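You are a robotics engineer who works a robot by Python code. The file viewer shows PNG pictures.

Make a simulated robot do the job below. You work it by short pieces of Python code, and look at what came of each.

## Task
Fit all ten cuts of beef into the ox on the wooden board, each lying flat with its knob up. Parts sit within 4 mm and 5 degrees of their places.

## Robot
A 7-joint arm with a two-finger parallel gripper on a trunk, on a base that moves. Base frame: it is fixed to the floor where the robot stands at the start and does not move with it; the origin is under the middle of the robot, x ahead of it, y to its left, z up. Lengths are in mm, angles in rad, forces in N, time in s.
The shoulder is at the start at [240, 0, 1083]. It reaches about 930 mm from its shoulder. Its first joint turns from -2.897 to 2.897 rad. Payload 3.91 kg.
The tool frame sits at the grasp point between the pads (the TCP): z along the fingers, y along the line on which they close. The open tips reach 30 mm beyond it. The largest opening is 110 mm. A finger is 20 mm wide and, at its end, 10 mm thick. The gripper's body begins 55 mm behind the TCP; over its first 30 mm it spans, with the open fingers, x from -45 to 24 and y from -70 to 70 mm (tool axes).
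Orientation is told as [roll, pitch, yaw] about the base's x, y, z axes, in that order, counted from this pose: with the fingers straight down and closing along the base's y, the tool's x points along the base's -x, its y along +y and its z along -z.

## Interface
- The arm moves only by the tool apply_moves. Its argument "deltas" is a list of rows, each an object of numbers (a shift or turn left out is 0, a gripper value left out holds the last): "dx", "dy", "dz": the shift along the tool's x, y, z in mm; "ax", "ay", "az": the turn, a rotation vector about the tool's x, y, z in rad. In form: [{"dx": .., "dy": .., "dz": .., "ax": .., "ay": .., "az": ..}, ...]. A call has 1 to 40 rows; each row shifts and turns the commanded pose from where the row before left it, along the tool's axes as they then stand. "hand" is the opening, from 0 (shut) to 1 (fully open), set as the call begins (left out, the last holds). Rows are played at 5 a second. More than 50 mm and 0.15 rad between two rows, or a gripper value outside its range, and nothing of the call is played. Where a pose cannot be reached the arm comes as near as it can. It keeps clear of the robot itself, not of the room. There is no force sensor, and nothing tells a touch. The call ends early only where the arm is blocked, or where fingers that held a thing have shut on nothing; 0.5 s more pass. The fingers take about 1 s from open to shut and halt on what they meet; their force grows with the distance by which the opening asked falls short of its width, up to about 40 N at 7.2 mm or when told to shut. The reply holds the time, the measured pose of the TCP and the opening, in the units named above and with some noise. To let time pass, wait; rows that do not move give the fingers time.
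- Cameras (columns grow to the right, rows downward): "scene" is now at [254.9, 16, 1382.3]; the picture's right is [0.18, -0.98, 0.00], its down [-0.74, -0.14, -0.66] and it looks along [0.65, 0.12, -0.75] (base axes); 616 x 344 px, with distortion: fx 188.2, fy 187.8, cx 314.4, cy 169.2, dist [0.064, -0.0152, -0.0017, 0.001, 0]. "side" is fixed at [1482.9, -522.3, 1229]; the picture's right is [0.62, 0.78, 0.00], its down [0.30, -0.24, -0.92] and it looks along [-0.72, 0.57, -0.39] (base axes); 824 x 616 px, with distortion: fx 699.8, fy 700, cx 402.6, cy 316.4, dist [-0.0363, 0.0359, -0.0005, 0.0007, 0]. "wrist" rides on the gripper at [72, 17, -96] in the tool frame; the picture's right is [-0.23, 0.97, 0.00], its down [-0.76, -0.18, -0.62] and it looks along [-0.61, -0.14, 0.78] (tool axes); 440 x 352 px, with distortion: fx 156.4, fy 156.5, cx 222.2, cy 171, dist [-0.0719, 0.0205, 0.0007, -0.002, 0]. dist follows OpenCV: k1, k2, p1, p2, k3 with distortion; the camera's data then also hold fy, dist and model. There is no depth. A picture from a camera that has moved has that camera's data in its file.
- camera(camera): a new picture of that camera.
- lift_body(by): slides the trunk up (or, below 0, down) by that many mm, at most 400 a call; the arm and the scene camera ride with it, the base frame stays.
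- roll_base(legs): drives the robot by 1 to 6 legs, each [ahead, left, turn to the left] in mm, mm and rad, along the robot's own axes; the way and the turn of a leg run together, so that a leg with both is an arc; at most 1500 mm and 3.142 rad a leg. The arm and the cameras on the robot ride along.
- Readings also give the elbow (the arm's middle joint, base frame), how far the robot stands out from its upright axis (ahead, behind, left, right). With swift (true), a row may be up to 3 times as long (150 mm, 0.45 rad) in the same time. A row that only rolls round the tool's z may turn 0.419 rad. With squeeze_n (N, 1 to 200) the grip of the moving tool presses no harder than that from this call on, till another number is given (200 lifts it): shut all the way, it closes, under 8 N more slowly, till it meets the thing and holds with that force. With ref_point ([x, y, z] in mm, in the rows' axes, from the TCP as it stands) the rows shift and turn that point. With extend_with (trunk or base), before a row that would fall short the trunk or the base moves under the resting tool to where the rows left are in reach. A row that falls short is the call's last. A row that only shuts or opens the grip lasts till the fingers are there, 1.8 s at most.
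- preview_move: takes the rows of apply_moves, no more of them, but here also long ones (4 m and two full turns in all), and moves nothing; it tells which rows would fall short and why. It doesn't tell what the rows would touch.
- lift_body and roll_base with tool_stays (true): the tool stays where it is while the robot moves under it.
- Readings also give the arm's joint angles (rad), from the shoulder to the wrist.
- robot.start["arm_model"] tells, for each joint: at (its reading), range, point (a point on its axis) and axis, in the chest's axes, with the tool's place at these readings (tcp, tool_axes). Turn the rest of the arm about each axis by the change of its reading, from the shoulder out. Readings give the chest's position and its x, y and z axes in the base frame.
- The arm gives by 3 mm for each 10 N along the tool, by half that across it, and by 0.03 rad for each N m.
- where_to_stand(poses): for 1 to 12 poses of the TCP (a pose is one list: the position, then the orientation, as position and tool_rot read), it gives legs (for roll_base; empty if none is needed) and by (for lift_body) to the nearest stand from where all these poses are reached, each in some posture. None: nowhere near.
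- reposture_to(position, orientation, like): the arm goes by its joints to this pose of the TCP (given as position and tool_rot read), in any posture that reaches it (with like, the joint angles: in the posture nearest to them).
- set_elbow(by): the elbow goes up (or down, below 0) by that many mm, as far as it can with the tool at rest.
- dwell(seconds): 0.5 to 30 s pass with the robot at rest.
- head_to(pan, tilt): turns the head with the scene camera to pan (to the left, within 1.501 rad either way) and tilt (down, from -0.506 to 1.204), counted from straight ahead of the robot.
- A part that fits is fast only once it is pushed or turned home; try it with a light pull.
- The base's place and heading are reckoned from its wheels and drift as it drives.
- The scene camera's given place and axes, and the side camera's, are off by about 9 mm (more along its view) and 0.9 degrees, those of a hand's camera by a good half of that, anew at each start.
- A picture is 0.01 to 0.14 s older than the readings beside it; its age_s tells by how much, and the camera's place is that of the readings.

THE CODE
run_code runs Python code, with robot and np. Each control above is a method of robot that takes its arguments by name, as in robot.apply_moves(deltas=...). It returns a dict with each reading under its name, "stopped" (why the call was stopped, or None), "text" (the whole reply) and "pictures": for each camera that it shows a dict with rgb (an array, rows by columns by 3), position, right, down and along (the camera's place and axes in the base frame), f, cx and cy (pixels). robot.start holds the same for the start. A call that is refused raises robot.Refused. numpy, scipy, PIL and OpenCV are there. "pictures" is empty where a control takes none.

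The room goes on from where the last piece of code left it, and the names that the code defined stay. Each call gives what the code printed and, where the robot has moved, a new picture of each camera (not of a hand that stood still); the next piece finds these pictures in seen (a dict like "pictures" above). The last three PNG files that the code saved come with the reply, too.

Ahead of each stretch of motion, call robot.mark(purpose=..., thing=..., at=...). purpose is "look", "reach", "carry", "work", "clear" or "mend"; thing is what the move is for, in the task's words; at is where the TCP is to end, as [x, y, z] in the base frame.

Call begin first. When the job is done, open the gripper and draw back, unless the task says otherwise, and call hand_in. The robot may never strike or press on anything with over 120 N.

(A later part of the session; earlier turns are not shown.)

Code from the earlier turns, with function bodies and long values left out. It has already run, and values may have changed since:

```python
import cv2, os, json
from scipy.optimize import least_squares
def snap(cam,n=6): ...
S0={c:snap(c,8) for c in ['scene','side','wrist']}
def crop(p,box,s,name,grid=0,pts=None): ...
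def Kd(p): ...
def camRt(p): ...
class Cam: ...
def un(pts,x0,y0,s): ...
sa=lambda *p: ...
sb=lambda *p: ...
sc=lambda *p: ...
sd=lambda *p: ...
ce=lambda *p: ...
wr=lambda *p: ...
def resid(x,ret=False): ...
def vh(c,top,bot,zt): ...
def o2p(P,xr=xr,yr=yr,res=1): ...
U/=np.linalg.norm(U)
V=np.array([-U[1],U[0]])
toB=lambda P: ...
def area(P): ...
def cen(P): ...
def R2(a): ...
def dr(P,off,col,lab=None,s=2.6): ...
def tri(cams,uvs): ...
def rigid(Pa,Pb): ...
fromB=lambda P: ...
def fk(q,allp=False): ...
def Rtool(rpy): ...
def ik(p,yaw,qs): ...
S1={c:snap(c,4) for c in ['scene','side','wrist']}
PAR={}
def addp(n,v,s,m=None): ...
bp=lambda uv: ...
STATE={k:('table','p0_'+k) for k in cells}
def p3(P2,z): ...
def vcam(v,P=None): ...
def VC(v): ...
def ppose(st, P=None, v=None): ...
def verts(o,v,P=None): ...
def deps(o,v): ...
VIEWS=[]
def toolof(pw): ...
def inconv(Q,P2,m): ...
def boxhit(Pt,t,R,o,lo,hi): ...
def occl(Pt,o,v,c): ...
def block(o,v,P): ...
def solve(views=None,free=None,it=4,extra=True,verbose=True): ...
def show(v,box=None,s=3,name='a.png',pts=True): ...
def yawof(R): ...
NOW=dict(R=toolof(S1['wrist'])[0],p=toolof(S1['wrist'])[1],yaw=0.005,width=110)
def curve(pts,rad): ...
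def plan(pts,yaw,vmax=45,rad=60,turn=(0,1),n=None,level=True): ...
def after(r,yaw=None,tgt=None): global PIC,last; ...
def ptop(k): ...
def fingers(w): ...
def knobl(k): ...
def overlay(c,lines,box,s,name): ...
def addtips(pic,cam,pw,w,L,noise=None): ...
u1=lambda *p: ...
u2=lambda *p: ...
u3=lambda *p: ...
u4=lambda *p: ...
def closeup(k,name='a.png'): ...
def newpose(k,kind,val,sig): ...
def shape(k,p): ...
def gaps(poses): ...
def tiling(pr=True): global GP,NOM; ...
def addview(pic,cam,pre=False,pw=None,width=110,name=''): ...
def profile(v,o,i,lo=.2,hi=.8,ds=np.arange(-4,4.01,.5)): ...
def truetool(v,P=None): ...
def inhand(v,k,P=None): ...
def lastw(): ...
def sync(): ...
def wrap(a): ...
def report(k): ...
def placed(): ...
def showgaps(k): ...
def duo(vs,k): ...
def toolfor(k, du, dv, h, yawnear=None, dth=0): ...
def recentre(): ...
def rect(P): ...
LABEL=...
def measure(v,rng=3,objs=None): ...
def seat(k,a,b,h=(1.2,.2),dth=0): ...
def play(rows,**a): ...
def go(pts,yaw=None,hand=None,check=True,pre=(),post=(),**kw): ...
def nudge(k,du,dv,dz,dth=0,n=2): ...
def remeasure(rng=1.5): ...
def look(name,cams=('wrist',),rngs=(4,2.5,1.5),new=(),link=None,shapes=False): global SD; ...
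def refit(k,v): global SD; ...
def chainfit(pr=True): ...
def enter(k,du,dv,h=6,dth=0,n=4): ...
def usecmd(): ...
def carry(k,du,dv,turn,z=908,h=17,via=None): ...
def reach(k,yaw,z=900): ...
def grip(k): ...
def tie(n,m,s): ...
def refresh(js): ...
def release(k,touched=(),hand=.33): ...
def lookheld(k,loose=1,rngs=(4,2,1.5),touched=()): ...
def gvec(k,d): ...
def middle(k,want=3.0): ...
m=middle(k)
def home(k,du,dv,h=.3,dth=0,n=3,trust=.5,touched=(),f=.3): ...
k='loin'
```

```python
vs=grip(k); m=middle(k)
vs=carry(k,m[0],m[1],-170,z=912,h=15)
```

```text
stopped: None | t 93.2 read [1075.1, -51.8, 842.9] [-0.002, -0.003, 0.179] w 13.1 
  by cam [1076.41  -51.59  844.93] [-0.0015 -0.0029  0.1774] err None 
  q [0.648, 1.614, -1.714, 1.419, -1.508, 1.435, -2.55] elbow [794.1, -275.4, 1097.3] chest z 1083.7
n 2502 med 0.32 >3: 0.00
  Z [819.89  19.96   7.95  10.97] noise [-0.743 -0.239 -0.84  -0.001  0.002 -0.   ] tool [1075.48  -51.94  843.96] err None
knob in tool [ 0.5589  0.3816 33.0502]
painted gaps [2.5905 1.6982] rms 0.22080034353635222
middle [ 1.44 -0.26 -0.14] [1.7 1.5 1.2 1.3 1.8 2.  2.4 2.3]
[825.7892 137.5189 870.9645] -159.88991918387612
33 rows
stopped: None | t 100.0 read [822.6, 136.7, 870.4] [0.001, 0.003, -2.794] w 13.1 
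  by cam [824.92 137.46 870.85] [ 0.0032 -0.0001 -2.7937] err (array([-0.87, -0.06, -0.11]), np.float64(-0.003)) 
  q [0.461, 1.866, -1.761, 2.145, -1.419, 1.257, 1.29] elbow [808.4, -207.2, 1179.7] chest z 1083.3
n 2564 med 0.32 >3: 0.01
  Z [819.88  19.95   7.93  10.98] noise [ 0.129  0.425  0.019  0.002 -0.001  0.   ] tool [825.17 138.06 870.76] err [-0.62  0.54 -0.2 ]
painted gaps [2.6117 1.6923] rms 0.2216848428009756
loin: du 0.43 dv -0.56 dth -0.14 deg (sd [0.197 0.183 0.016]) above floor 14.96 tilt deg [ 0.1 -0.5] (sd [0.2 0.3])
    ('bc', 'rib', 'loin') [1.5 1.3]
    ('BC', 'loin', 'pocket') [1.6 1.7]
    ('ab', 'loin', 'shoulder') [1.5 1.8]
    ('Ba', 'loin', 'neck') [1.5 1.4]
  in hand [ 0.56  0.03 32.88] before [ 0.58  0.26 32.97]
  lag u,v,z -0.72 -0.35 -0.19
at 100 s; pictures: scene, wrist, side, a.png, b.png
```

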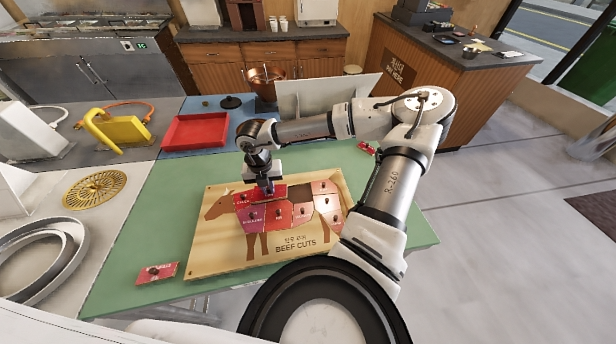

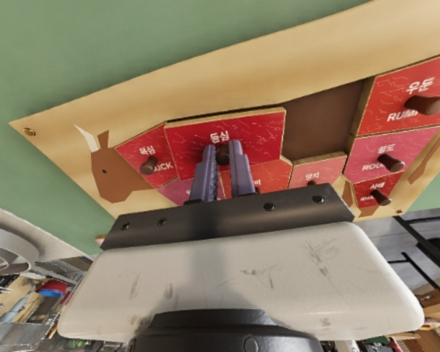

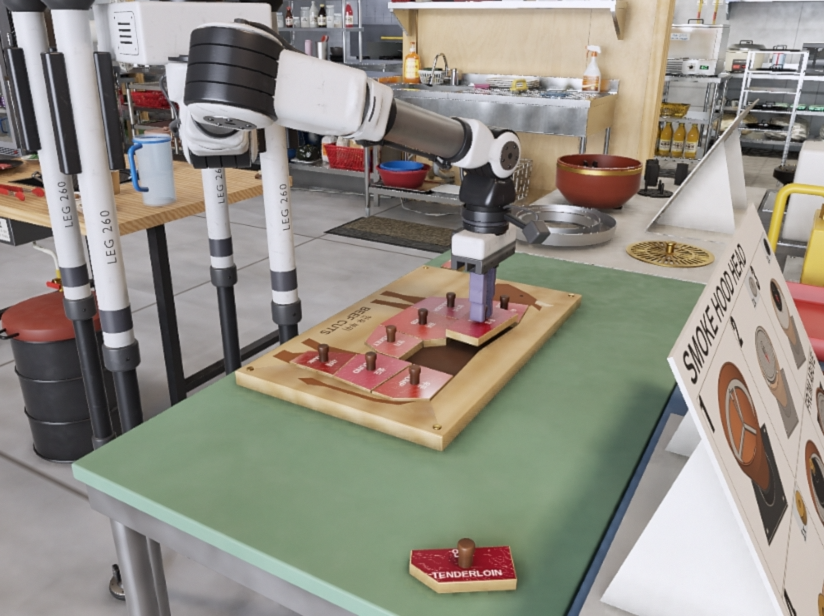

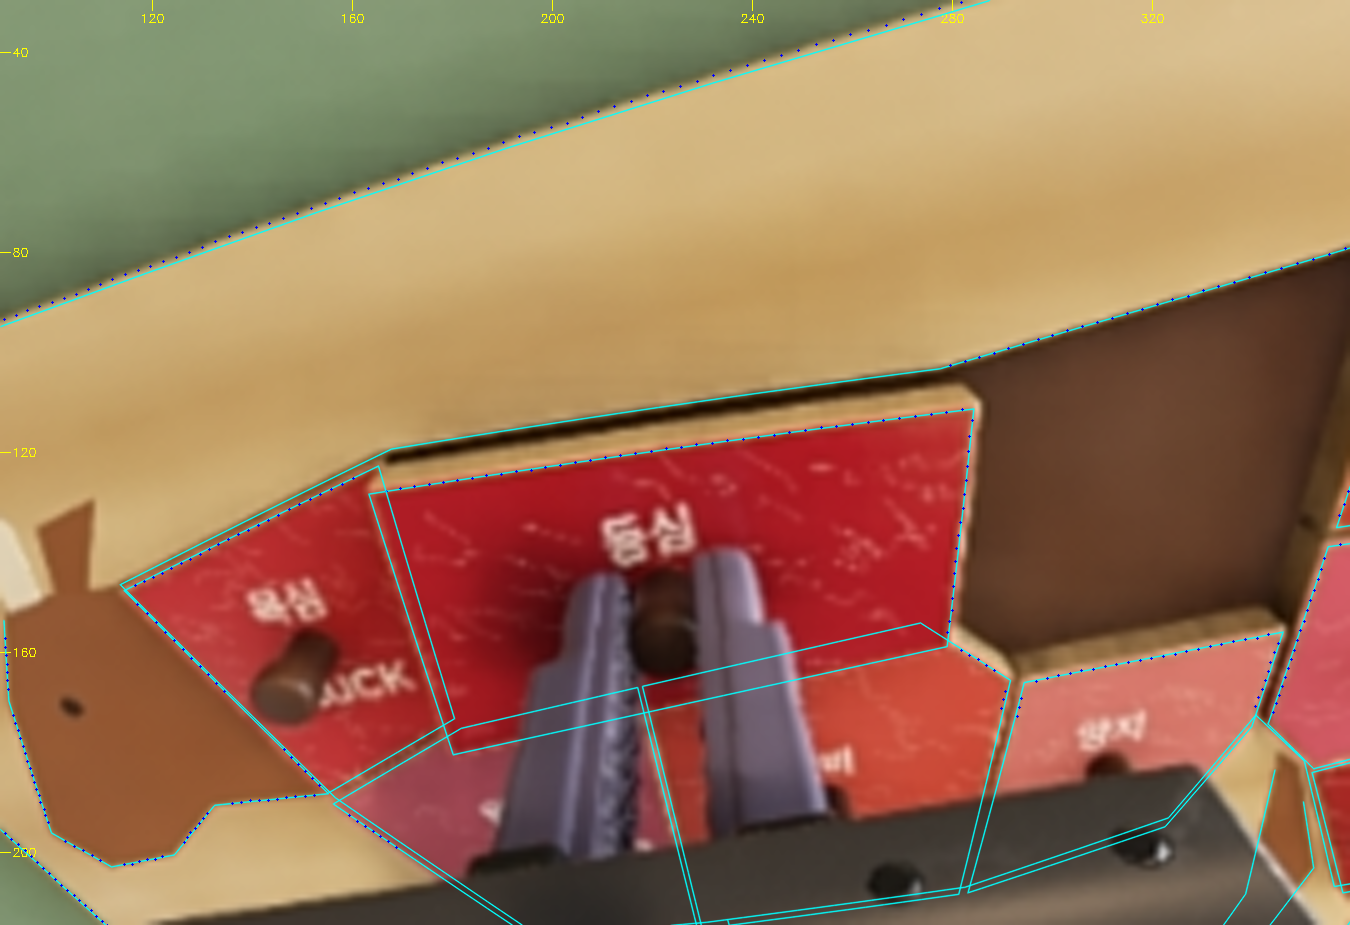

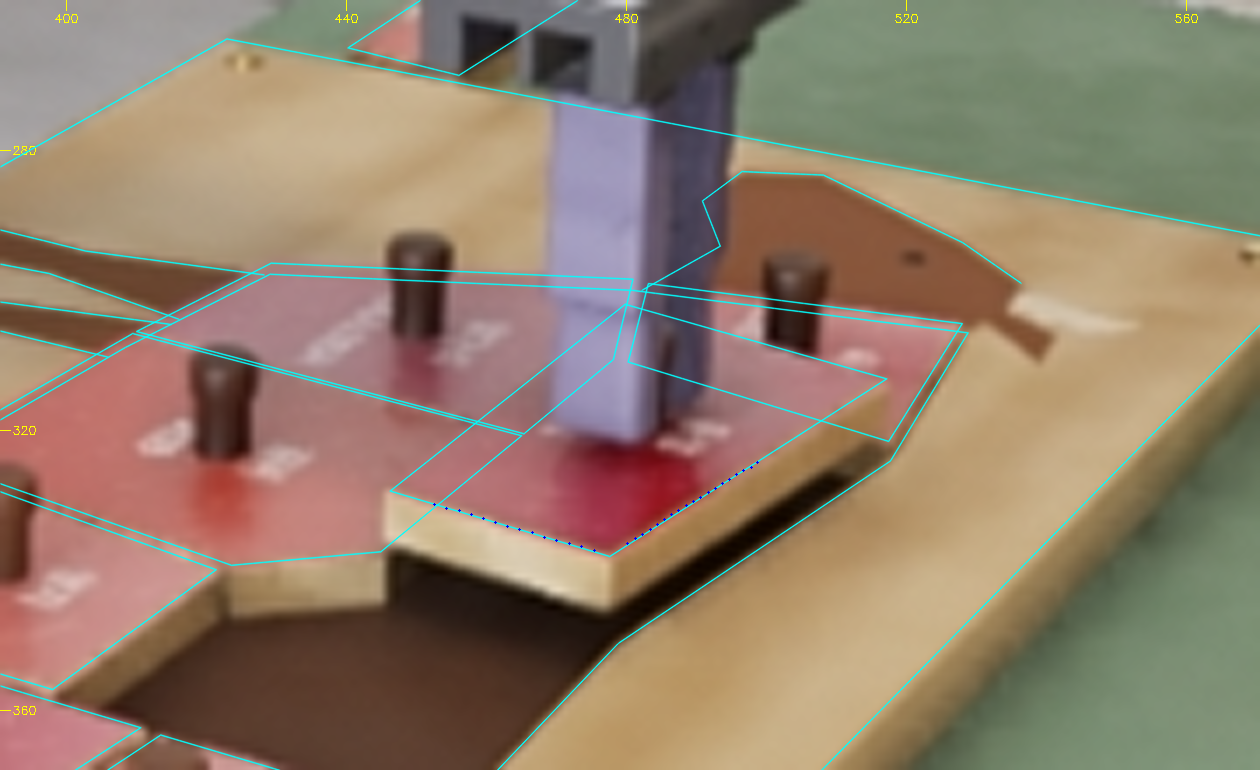

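```python
vs=enter(k,.7,-.65,6,-.14)
def hgt(k): Z=PAR['Z']; return PAR[STATE[k][1]][3]-(Z[0]-Z[2]+Z[3])
if hgt(k)<7.2 and np.abs(PAR[STATE[k][1]][4:]).max()<.02:
    vs=home(k,-2.9,-.1,n=3,f=.1,touched=['neck'])
```

```text
4 rows
stopped: None | t 101.0 read [823.1, 136.4, 862.2] [0.003, 0.003, -2.794] w 13.1 
  by cam [825.88 137.62 861.32] [ 0.0039  0.0002 -2.7938] err (array([ 0.69, -0.16, -0.49]), np.float64(-0.0004)) 
  q [0.457, 1.855, -1.782, 2.145, -1.44, 1.246, 1.293] elbow [811.8, -207.6, 1178.9] chest z 1083.3
n 2628 med 0.33 >3: 0.01
  Z [819.85  19.92   7.91  10.98] noise [ 0.006 -0.701  0.365  0.001 -0.     0.   ] tool [825.9  137.04 861.66] err [ 0.71 -0.74 -0.15]
painted gaps [2.62   1.6858] rms 0.22189809019192766
loin: du 1.62 dv -0.25 dth -0.16 deg (sd [0.212 0.184 0.016]) above floor 5.99 tilt deg [ 0.2 -0.7] (sd [0.3 0.5])
    ('bc', 'rib', 'loin') [1.8 1.5]
    ('BC', 'loin', 'pocket') [1.1 1.3]
    ('ab', 'loin', 'shoulder') [1.8 2.1]
    ('Ba', 'loin', 'neck') [2.6 2.5]
  in hand [ 0.61 -0.08 32.75] before [ 0.57  0.04 32.87]
  lag u,v,z 0.25 0.04 -0.31
3 rows
stopped: None | t 101.9 read [821.4, 141.2, 856.6] [0.006, 0.002, -2.786] w 13.1 
  by cam [824.62 142.21 856.67] [ 0.0036  0.0024 -2.7868] err (array([0.17, 1.02, 0.86]), np.float64(0.0041)) 
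  q [0.438, 1.847, -1.794, 2.14, -1.45, 1.243, 1.299] elbow [813.7, -201.5, 1175.6] chest z 1083.3
n 2700 med 0.33 >3: 0.01
  Z [819.83  19.89   7.89  10.98] noise [-0.346 -0.581 -0.404 -0.001  0.001 -0.   ] tool [824.19 141.49 856.34] err [-0.26  0.3   0.53]
painted gaps [2.6187 1.6819] rms 0.22157636694160418
neck: du -1.87 dv 0.60 dth -0.06 deg (sd [0.205 0.223 0.017])
loin: du -2.98 dv -0.40 dth 0.19 deg (sd [0.211 0.183 0.016]) above floor 0.26 tilt deg [ 0.  -0.6] (sd [0.3 0.5])
    ('bc', 'rib', 'loin') [1.7 1.8]
    ('BC', 'loin', 'pocket') [2.  1.6]
    ('ab', 'loin', 'shoulder') [1.7 1.7]
    ('Ba', 'loin', 'neck') [0.6 0.2]
  in hand [ 0.46  0.03 33.16] before [ 0.54 -0.04 32.9 ]
  lag u,v,z -0.09 -0.09 0.2
at 102 s; pictures: scene, wrist, side, a.png, b.png
```

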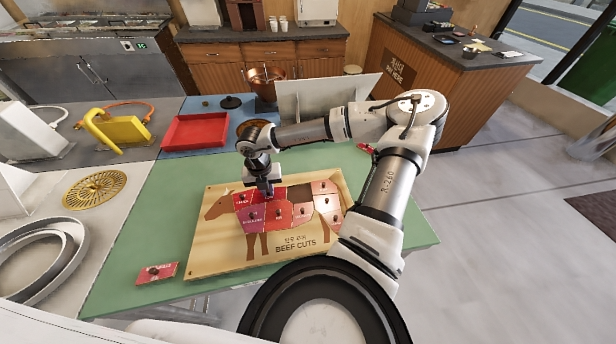

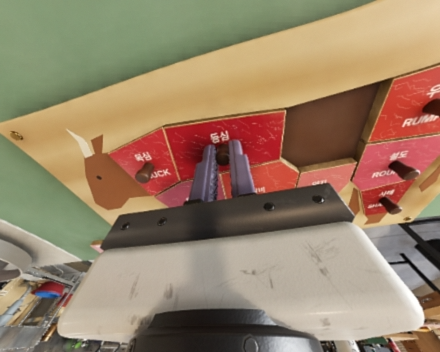

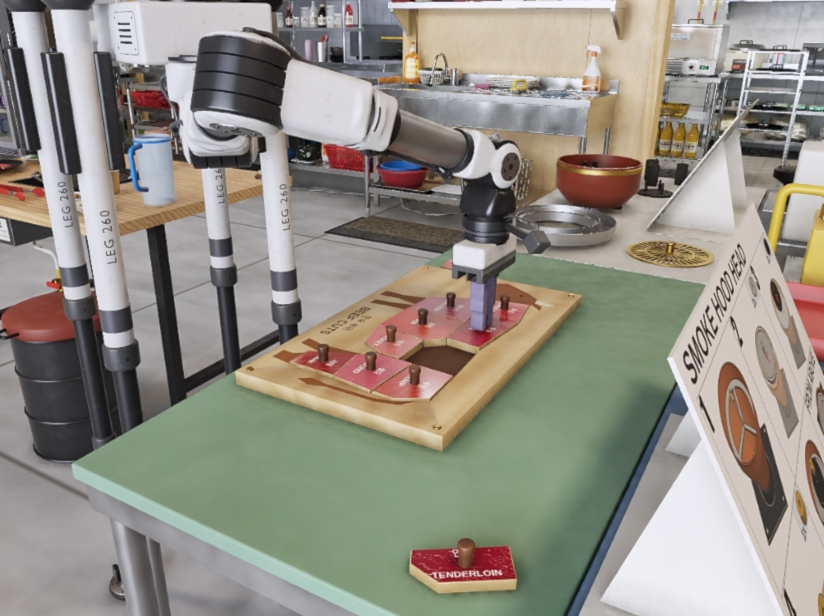

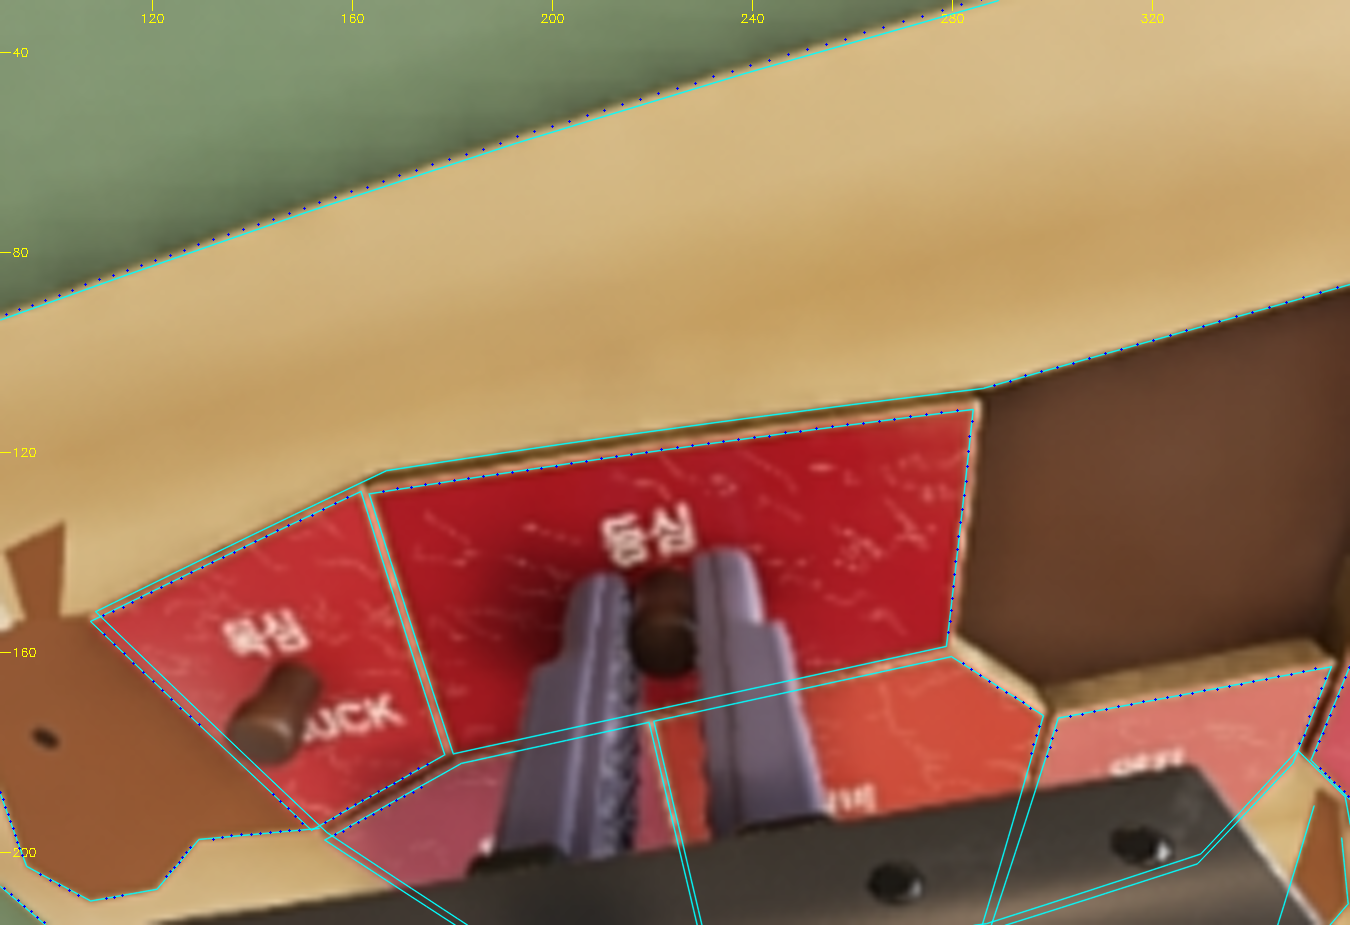

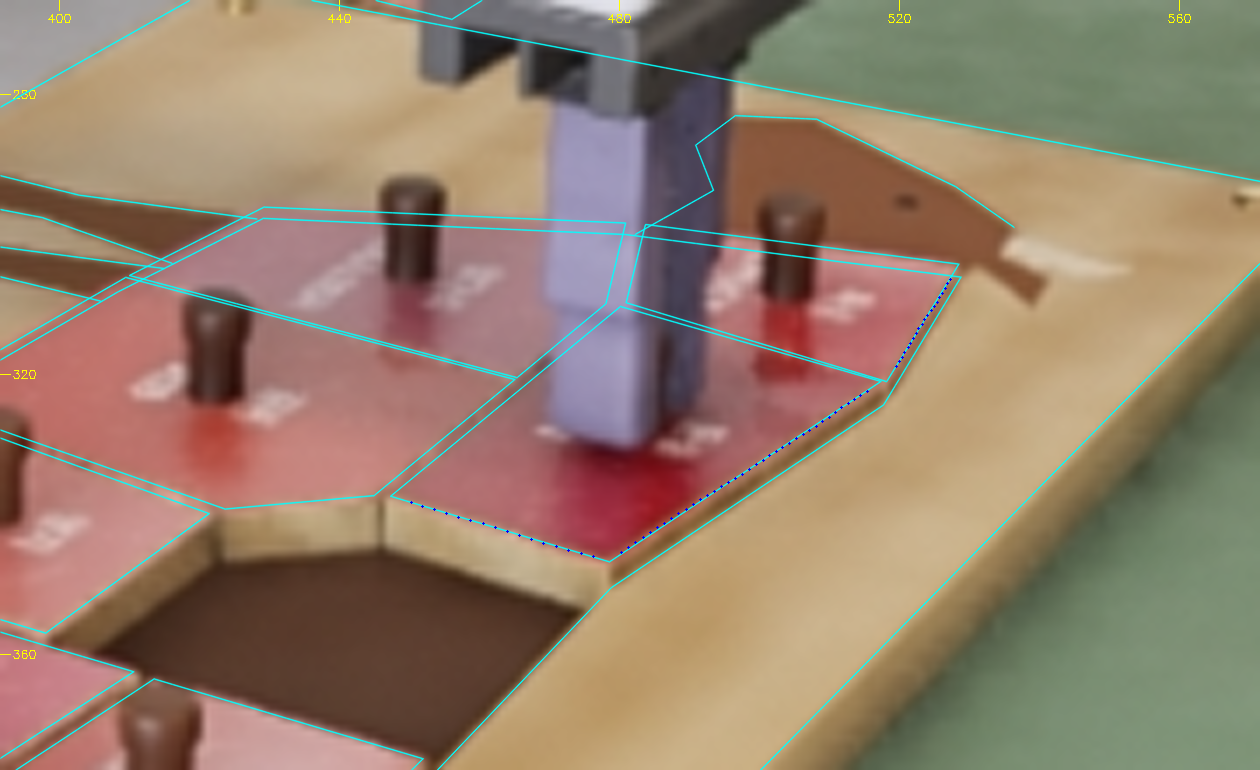

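```python
vs=release(k)
k='strip'; vs=reach(k,-160,z=905)
def shift(a,b,box):
    x0,y0,x1,y1=box; f=lambda p:cv2.Laplacian(cv2.GaussianBlur(np.log(p['img'][y0:y1,x0:x1,0]+10),(0,0),1.2),cv2.CV_32F)
    return cv2.findTransformECC(f(a),f(b),np.eye(2,3,dtype=np.float32),cv2.MOTION_TRANSLATION)[1][:,2]
print([shift(S0['side'],PIC['side'],b).round(2) for b in [(410,412,470,455),(240,352,288,392),(300,305,375,335)]])
```

```text
stopped: None | t 102.7 read [821.3, 141.5, 856.6] [0.006, 0.002, -2.786] w 36.3 
  by cam [824.62 142.4  856.77] [ 0.0033  0.0025 -2.7863] err None 
  q [0.438, 1.847, -1.794, 2.14, -1.45, 1.243, 1.299] elbow [813.7, -201.5, 1175.6] chest z 1083.3
n 2764 med 0.33 >3: 0.01
  Z [819.81  19.86   7.87  10.97] noise [-0.355 -0.487 -0.422 -0.001  0.001  0.   ] tool [824.18 141.8  856.42] err None
painted gaps [2.6182 1.68  ] rms 0.2230503424168462
loin: du -2.91 dv -0.43 dth 0.23 deg (sd [0.158 0.178 0.016])
    ('bc', 'rib', 'loin') [1.7 1.8]
    ('BC', 'loin', 'pocket') [2.  1.6]
    ('ab', 'loin', 'shoulder') [1.7 1.7]
    ('Ba', 'loin', 'neck') [0.7 0.4]
15 rows
stopped: None | t 106.2 read [544.7, 345.3, 843.4] [0.001, 0.001, -2.795] w 36.3 
  by cam [547.02 346.84 843.27] [ 0.0012  0.0029 -2.7949] err (array([-1.21,  0.89, -0.95]), np.float64(-0.0024)) 
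  q [-0.45, 1.808, -1.817, 2.04, -1.464, 1.25, 2.101] elbow [786.7, 100.5, 1161.1] chest z 1083.0
n 2816 med 0.34 >3: 0.01
  Z [819.81  19.86   7.87  10.97] noise [ 0.046 -0.603  0.305 -0.001  0.     0.001] tool [547.03 346.03 843.62] err [-1.19  0.09 -0.6 ]
n 2800 med 0.34 >3: 0.01
painted gaps [2.6952 1.6737] rms 0.1581078124431497
round: du 0.28 dv -2.31 dth 0.25 deg (sd [0.133 0.132 0.016])
rib: du -2.05 dv -0.72 dth 0.30 deg (sd [0.125 0.126 0.015])
shank: du -0.88 dv -1.25 dth 0.25 deg (sd [0.17  0.157 0.015])
loin: du -3.00 dv -0.45 dth 0.26 deg (sd [0.151 0.171 0.016])
brisket: du -1.42 dv -1.29 dth -0.29 deg (sd [0.134 0.129 0.017])
shoulder: du -0.62 dv -1.00 dth 0.12 deg (sd [0.142 0.151 0.016])
rump: du 0.26 dv -0.05 dth 0.32 deg (sd [0.13  0.13  0.016])
neck: du -1.93 dv 0.54 dth 0.01 deg (sd [0.169 0.182 0.017])
knob in tool [ 0.978  -0.4811 32.6894]
[array([-0.11,  0.08], dtype=float32), array([ 0.22, -0.15], dtype=float32), array([ 1.  , -0.18], dtype=float32)]
at 106 s; pictures: scene, wrist, side, a.png, b.png
```

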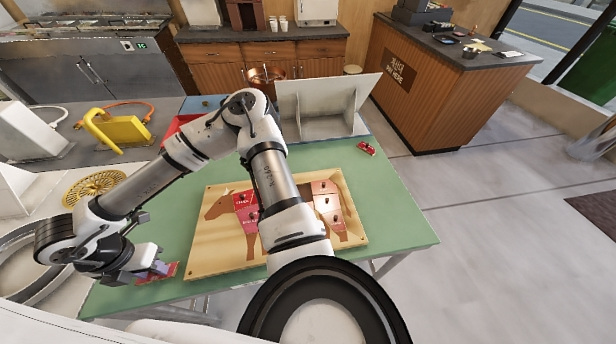

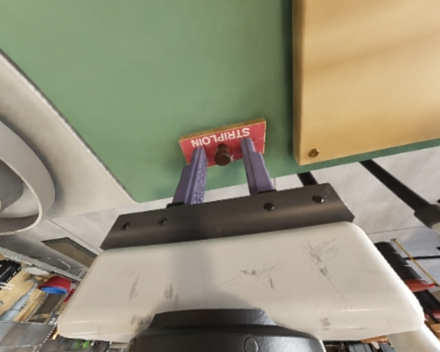

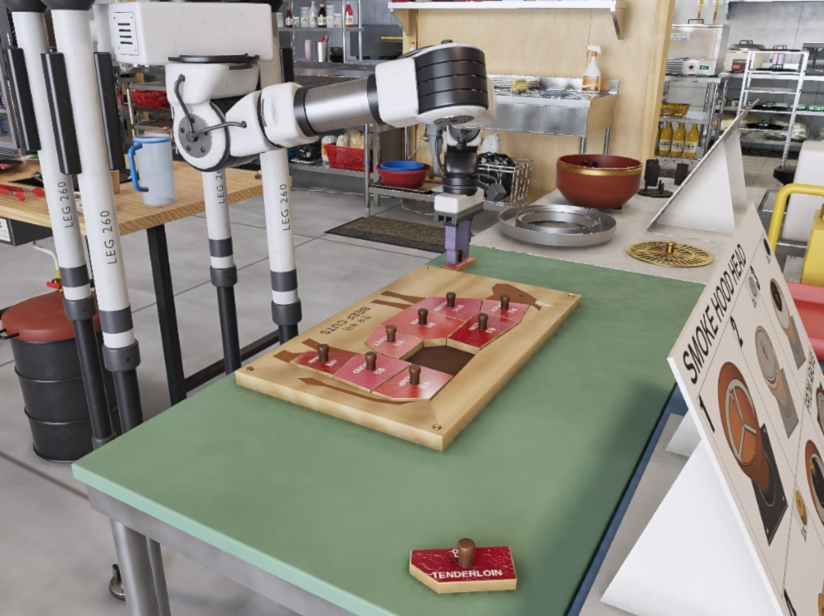

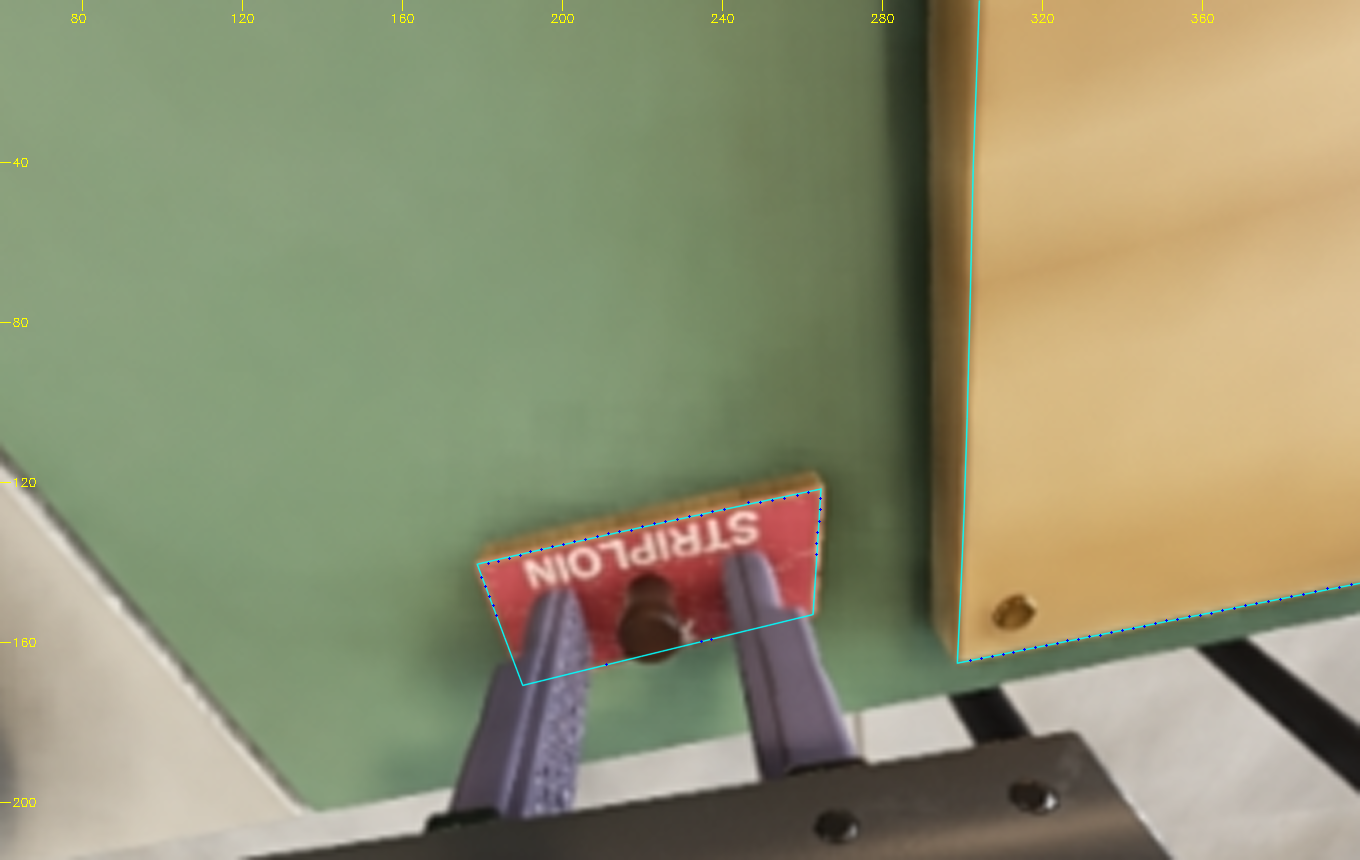

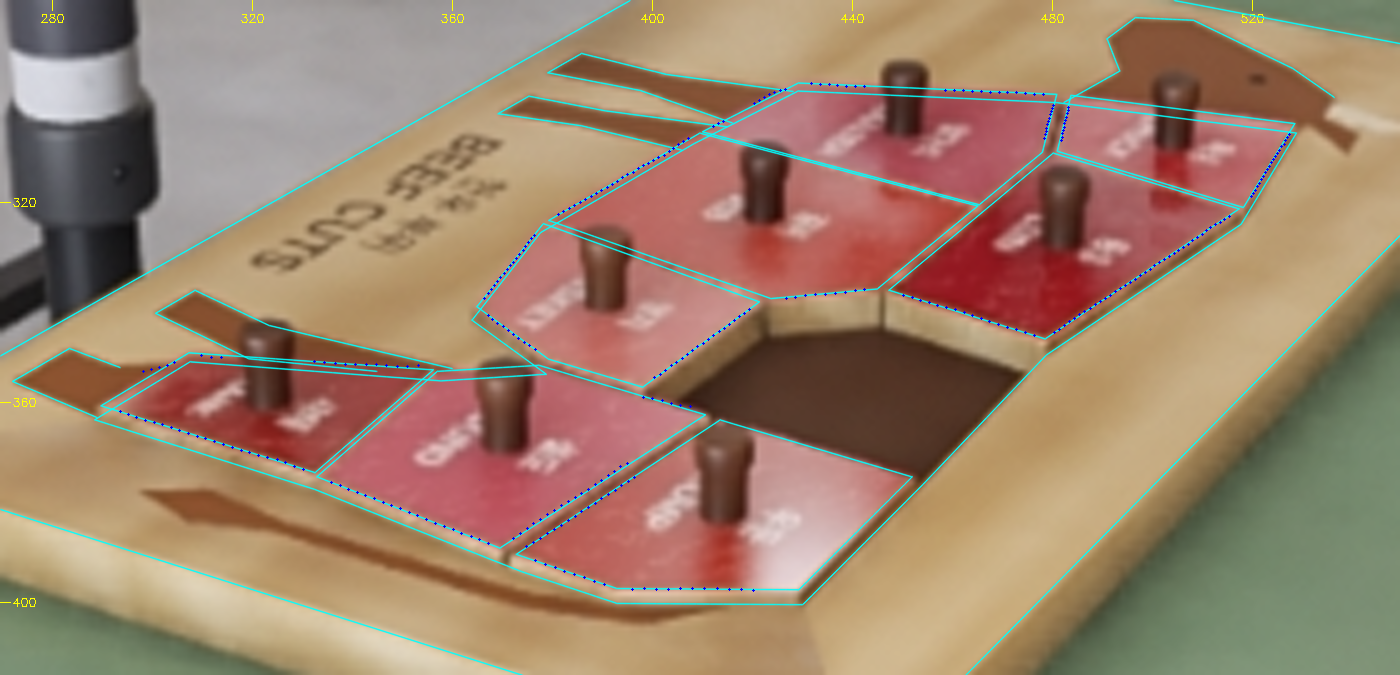

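```python
boxes=[(425,415,460,455),(232,358,275,392),(315,303,372,334),(488,280,560,300),(560,286,590,305),(365,286,400,306)]
def sh_all(p):
    out=[]
    for b in boxes:
        try: out.append(shift(S1['side'],p,b))
        except Exception as e: out.append(np.array([np.nan,np.nan]))
    return np.array(out)
for i,v in enumerate(VIEWS):
    if v['cam']=='side': print(i,v['name'].ljust(18),' | '.join('%5.2f %5.2f'%tuple(s) for s in sh_all(v['pic'])))
```

```text
0                    -0.00  0.01 | -0.57  0.12 | -0.03 -0.01 | -0.02  0.00 |  0.01  0.00 | -0.06 -0.00
8 grip shank          0.00  0.00 | -0.03  0.03 |  0.03 -0.01 | -1.04 -0.20 |   nan   nan | -0.02  0.01
10 held shank          0.01 -0.00 |  0.02 -0.00 | -0.00 -0.01 |   nan   nan |  0.05 -0.06 |  0.02 -0.00
13 grip shank          0.03  0.00 | -0.03  0.06 |  0.03 -0.00 | -1.07 -0.94 |   nan   nan |  0.02 -0.00
15 held shank          0.00 -0.01 | -0.02  0.02 |  0.01 -0.03 | -1.72 -0.52 |   nan   nan | -0.03 -0.00
17 held shank         -0.04  0.04 | -0.01 -0.02 |  0.79 -0.53 | -0.05  0.00 |  0.01 -0.02 |  1.18  0.14
19 held shank         -0.02  0.03 | -0.01 -0.01 | -0.14  0.00 | -0.03 -0.00 |  0.03 -0.01 |  0.03  0.01
21 released shank     -0.01  0.02 | -0.04 -0.01 |   nan   nan | -0.00 -0.01 |  0.03 -0.03 |  0.02  0.01
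24 grip round         -0.01 -0.01 |  0.08  0.02 |  0.01 -0.02 | -0.03 -0.02 |  0.02 -0.02 |  0.03  0.02
26 held round          0.00  0.03 | -0.04 -0.01 | -0.19  0.01 |  0.02 -0.02 |  0.07 -0.05 |   nan   nan
28 held round         -0.00  0.05 | -0.06  0.00 | -0.28 -0.04 |  0.02 -0.02 |  0.03 -0.02 |   nan   nan
30 held round         -0.01  0.05 | -0.01 -0.02 | -0.13 -0.23 |  0.01 -0.02 |  0.04 -0.03 |   nan   nan
32 released round     -0.03  0.05 | -0.03 -0.02 |  0.86 -0.57 |  0.00 -0.01 |  0.05 -0.03 |   nan   nan
34 at rump             0.01 -0.01 | -0.04 -0.01 |  0.03 -0.03 | -0.00 -0.01 | -0.11  0.02 |  0.23  0.01
36 grip rump           0.02  0.00 | -0.05 -0.03 |  0.01 -0.02 | -0.02 -0.00 | -0.10 -0.00 |  0.21  0.01
38 held rump           0.00 -0.06 | -0.06  0.01 |  0.01 -0.00 |  0.02 -0.03 |  0.21 -0.43 | -5.09 -0.53
40 held rump          -0.01 -0.02 | -0.06 -0.00 | -0.03 -0.09 |  0.00 -0.03 |  0.17 -0.42 |   nan   nan
42 held rump          -0.01  0.01 | -0.00 -0.01 | -0.29  0.29 |  0.03 -0.00 |  0.18 -0.39 |  0.45 -0.60
44 released rump       0.05 -0.28 | -0.06 -0.01 | -0.27  0.31 |  0.01 -0.00 |  0.19 -0.42 | -0.03 -0.43
46 at neck             0.02 -0.03 | -0.04  0.02 |  0.00 -0.02 | -0.01  0.03 |  0.19 -0.41 |  0.18 -0.01
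48 grip neck           0.02 -0.01 | -0.06  0.01 |  0.01 -0.03 |  0.06  0.05 |  0.15 -0.43 |  0.21 -0.00
50 held neck           0.01 -0.01 | -0.02 -0.00 |  0.05  0.02 |  0.73  0.05 |  0.13 -0.38 |  0.26  0.00
52 held neck           0.03 -0.03 | -0.00  0.00 |  0.06  0.00 |   nan   nan |  0.12 -0.39 |  0.20  0.03
54 released neck       0.03 -0.01 | -0.03  0.03 |  0.08  0.01 |  0.34 -0.16 |  0.12 -0.41 |  0.19  0.03
56 at shoulder         0.01 -0.02 | -0.05  0.01 |  0.03  0.02 |  0.01 -0.10 | -0.09 -0.38 |  0.11  0.04
58 grip shoulder       0.00 -0.03 | -0.04  0.00 |  0.05 -0.00 | -0.02 -0.11 |  0.01 -0.38 |  0.08  0.04
60 held shoulder       0.12 -0.34 | -0.04 -0.00 |  0.00 -0.01 | -0.03 -0.14 |  0.13 -0.38 |  0.27 -0.01
62 held shoulder       0.07 -0.34 | -0.02 -0.02 |  0.01 -0.01 | -0.03 -0.14 |  0.15 -0.38 |  0.06  0.00
64 released shoulder   0.08 -0.33 | -0.04  0.01 |  0.02 -0.01 | -0.02 -0.15 |  0.14 -0.40 |  0.06  0.00
66 at rib              0.05 -0.01 | -0.03 -0.00 |   nan   nan | -0.01 -0.15 |  0.18 -0.38 |  8.15 11.66
68 grip rib            0.06  0.00 | -0.06 -0.02 |   nan   nan | -0.03 -0.16 |  0.18 -0.40 |   nan   nan
70 held rib            0.05 -0.37 | -0.03 -0.01 |  0.04 -0.00 | -0.03 -0.13 |  0.16 -0.38 |  0.14  0.02
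72 held rib            0.06 -0.35 | -0.02 -0.02 |  0.03 -0.00 | -0.01 -0.13 |  0.16 -0.40 |  0.13  0.04
74 released rib        0.04 -0.36 | -0.01 -0.02 |  0.01 -0.00 | -0.03 -0.13 |  0.15 -0.40 |  0.14  0.04
76 at brisket         -0.06  0.08 | -0.05 -0.00 |  0.02  0.02 | -0.04 -0.18 | -0.43 -0.36 | -0.02 -0.01
78 grip brisket       -0.04  0.08 | -0.04  0.00 |  0.03  0.03 | -0.05 -0.15 | -0.47 -0.40 | -0.00 -0.00
80 held brisket       -0.03 -0.04 | -0.05 -0.02 |  0.03  0.02 | -0.02 -0.14 |  0.12 -0.39 |   nan   nan
82 held brisket       -0.08  0.04 | -0.02 -0.01 |  0.04  0.04 | -0.02 -0.14 |  0.14 -0.41 |   nan   nan
84 released brisket   -0.09  0.04 | -0.05  0.01 | -0.09  0.10 | -0.01 -0.15 |  0.15 -0.41 |  2.01 -0.06
86 at loin            -0.17  0.37 | -0.03  0.00 |  0.00 -0.03 |   nan   nan |   nan   nan |  0.01 -0.00
88 grip loin          -0.19  0.41 | -0.04  0.00 | -0.00 -0.03 |   nan   nan |  1.13 -0.40 |  0.03 -0.01
90 held loin          -0.05  0.12 | -0.05  0.00 |  0.04 -0.01 | -0.62 -0.33 |  0.17 -0.40 |  0.21  0.01
92 held loin          -0.05  0.09 | -0.02 -0.00 |  0.03  0.00 | -0.31 -0.18 |  0.16 -0.38 |  0.21  0.02
94 held loin          -0.04  0.07 | -0.06 -0.00 |  0.04  0.01 | -0.67 -0.28 |  0.16 -0.42 |  0.17  0.00
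96 released loin      -0.05  0.06 | -0.06  0.00 |  0.04  0.02 |  0.68  0.05 |  0.17 -0.41 |  0.21  0.02
98 at strip           -0.05  0.05 | -0.05 -0.02 |  0.03 -0.03 | -0.05 -0.14 |  0.11 -0.41 |  0.07 -0.03
at 106 s; pictures: none, as the robot has not moved
```

```python
vs=grip(k); print(gvec(k,[-1.9,-6,0]).round(1))
vs=carry(k,-1.9,-6,182,z=912,h=15)
```

```text
stopped: None | t 107.1 read [544.7, 345.3, 843.4] [-0.001, 0.001, -2.795] w 12.5 
  by cam [546.93 346.77 843.26] [ 0.001   0.0031 -2.795 ] err None 
  q [-0.45, 1.808, -1.817, 2.04, -1.464, 1.25, 2.101] elbow [786.7, 100.5, 1161.1] chest z 1083.0
n 2814 med 0.34 >3: 0.01
  Z [819.81  19.87   7.87  10.97] noise [ 0.068 -0.14   0.28  -0.001  0.    -0.001] tool [546.98 346.57 843.56] err None
knob in tool [ 1.0874  0.1092 32.6472]
painted gaps [2.7003 1.6741] rms 0.1589274833711987
[3.4 3.  3.4 3.  6.8 6.6]
[867.4002  42.4548 870.5618] 21.20402548550884
36 rows
stopped: None | t 114.5 read [866.6, 42.7, 870.3] [-0.002, 0.0, 0.372] w 12.4 
  by cam [867.41  41.66 871.04] [-0.0015  0.0012  0.3711] err (array([ 0.01, -0.79,  0.48]), np.float64(0.001)) 
  q [0.756, 1.592, -1.607, 2.154, -1.573, 1.531, -2.11] elbow [770.1, -307.6, 1090.2] chest z 1086.0
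n 2882 med 0.34 >3: 0.01
  Z [819.82  19.87   7.87  10.98] noise [-0.355 -0.05  -0.001  0.001  0.001  0.   ] tool [866.93  41.69 870.95] err [-0.47 -0.76  0.39]
painted gaps [2.6741 1.704 ] rms 0.1569208788253246
strip: du -1.20 dv -6.69 dth -0.09 deg (sd [0.193 0.224 0.018]) above floor 15.01 tilt deg [-0.2 -0.1] (sd [0.3 0.4])
    ('Cd', 'loin', 'strip') [4.  3.7]
    ('Dh', 'rump', 'strip') [2.6 2.3]
    ('CD', 'strip', 'pocket') [7.5 7.5]
  in hand [ 1.02  0.05 33.02] before [ 1.01  0.08 32.93]
  lag u,v,z 0.52 -0.69 0.38
at 115 s; pictures: scene, wrist, side, a.png, b.png
```

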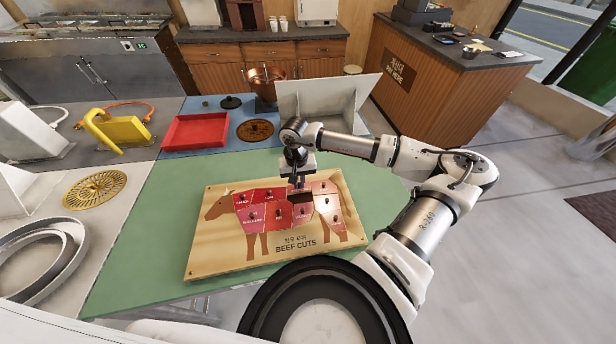

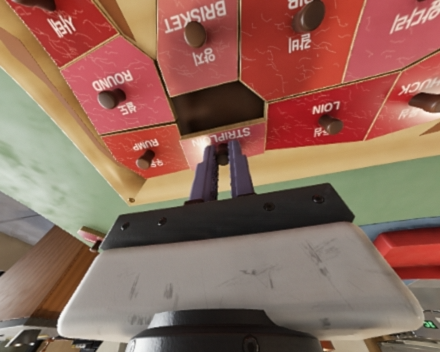

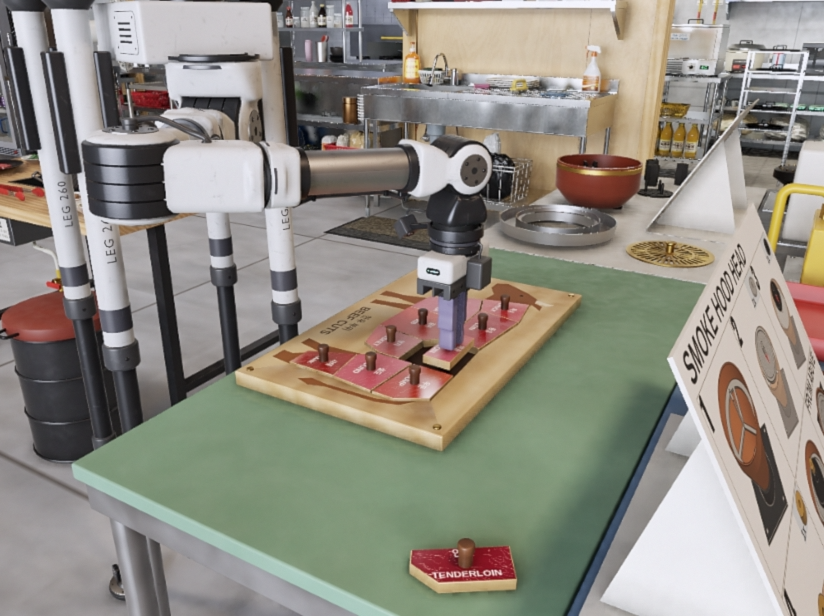

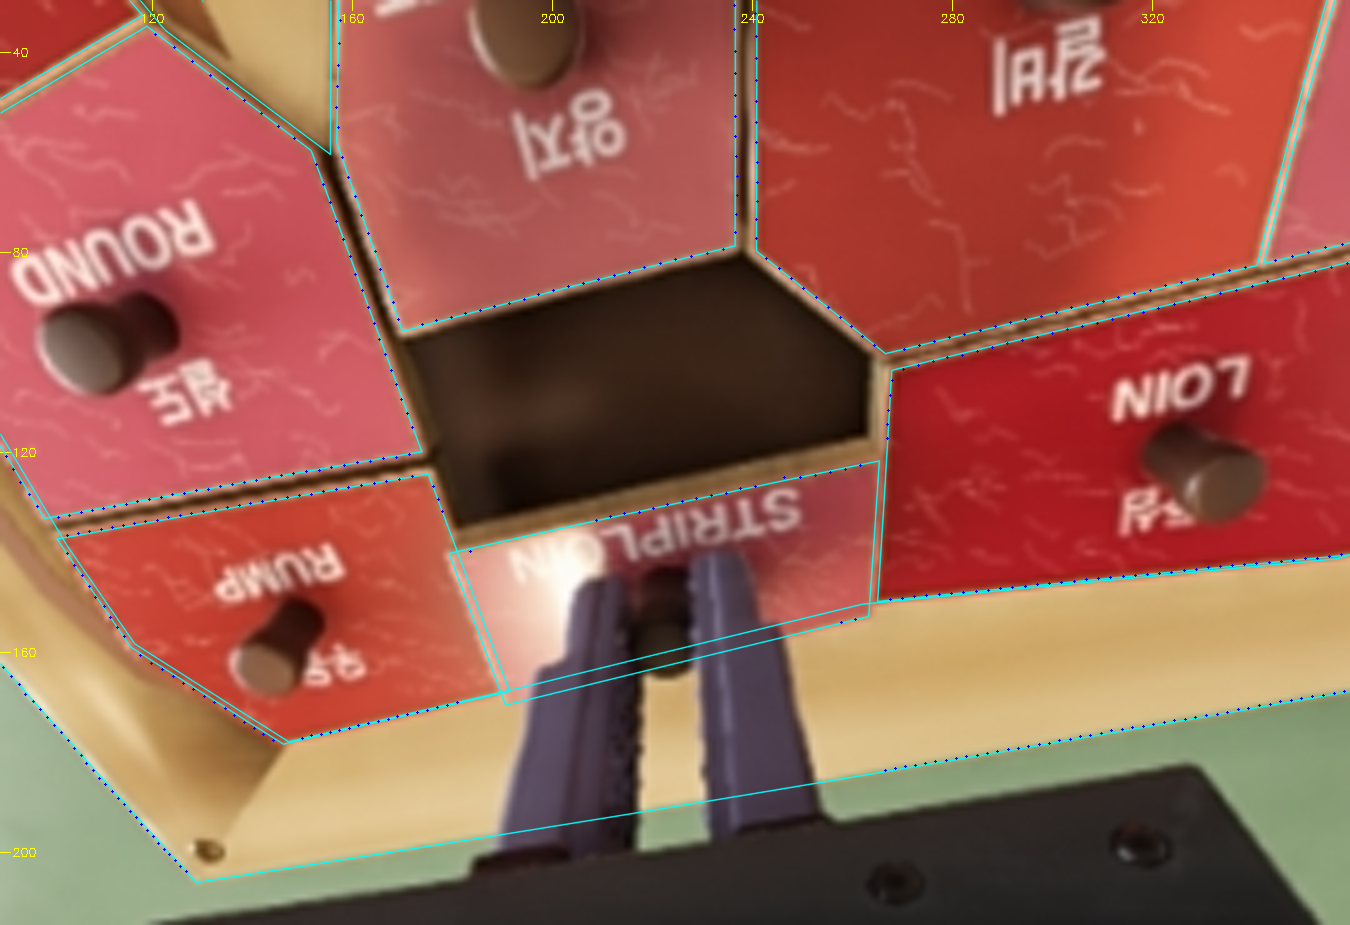

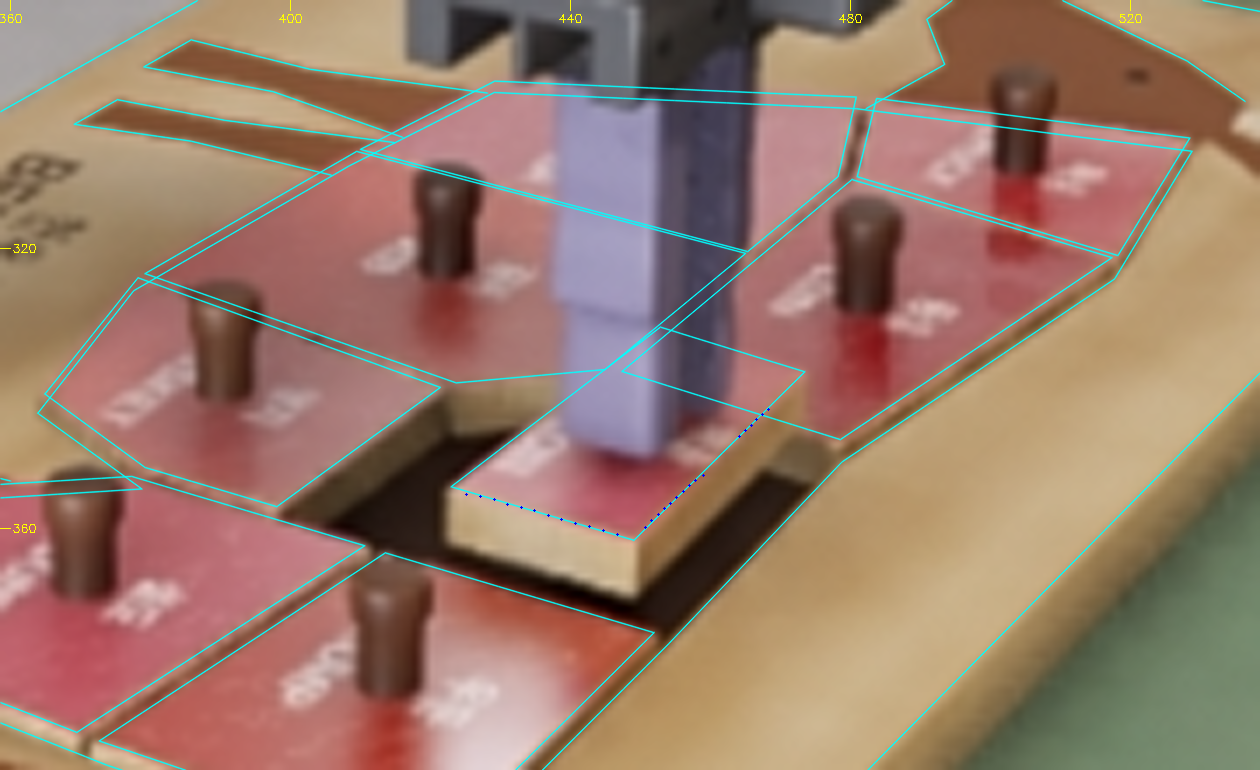

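```python
vs=home(k,-.9,1.9,h=0,n=6,f=.08)
```

```text
6 rows
stopped: None | t 115.9 read [874.1, 44.0, 856.3] [-0.001, 0.002, 0.372] w 12.4 
  by cam [874.2   42.98 855.76] [-0.0023  0.0039  0.3709] err (array([-0.61, -1.2 , -0.37]), np.float64(-0.0021)) 
  q [0.744, 1.576, -1.641, 2.126, -1.6, 1.511, -2.126] elbow [775.1, -302.9, 1083.6] chest z 1086.0
n 2950 med 0.35 >3: 0.01
  Z [819.82  19.88   7.87  10.98] noise [0.107 0.018 0.322 0.002 0.    0.   ] tool [874.3   43.22 856.1 ] err [-0.51 -0.96 -0.03]
painted gaps [2.7071 1.7038] rms 0.15044242143516903
strip: du -0.18 dv 0.71 dth -0.22 deg (sd [0.201 0.184 0.018]) above floor -0.20 tilt deg [-0.   0.1] (sd [0.3 0.7])
    ('Cd', 'loin', 'strip') [4.  3.7]
    ('Dh', 'rump', 'strip') [2.1 1.6]
    ('CD', 'strip', 'pocket') [0.1 0.2]
  in hand [ 0.97  0.33 33.37] before [ 1.02  0.14 33.09]
  lag u,v,z 1.19 -1.49 0.32
at 116 s; pictures: scene, wrist, side, a.png, b.png
```

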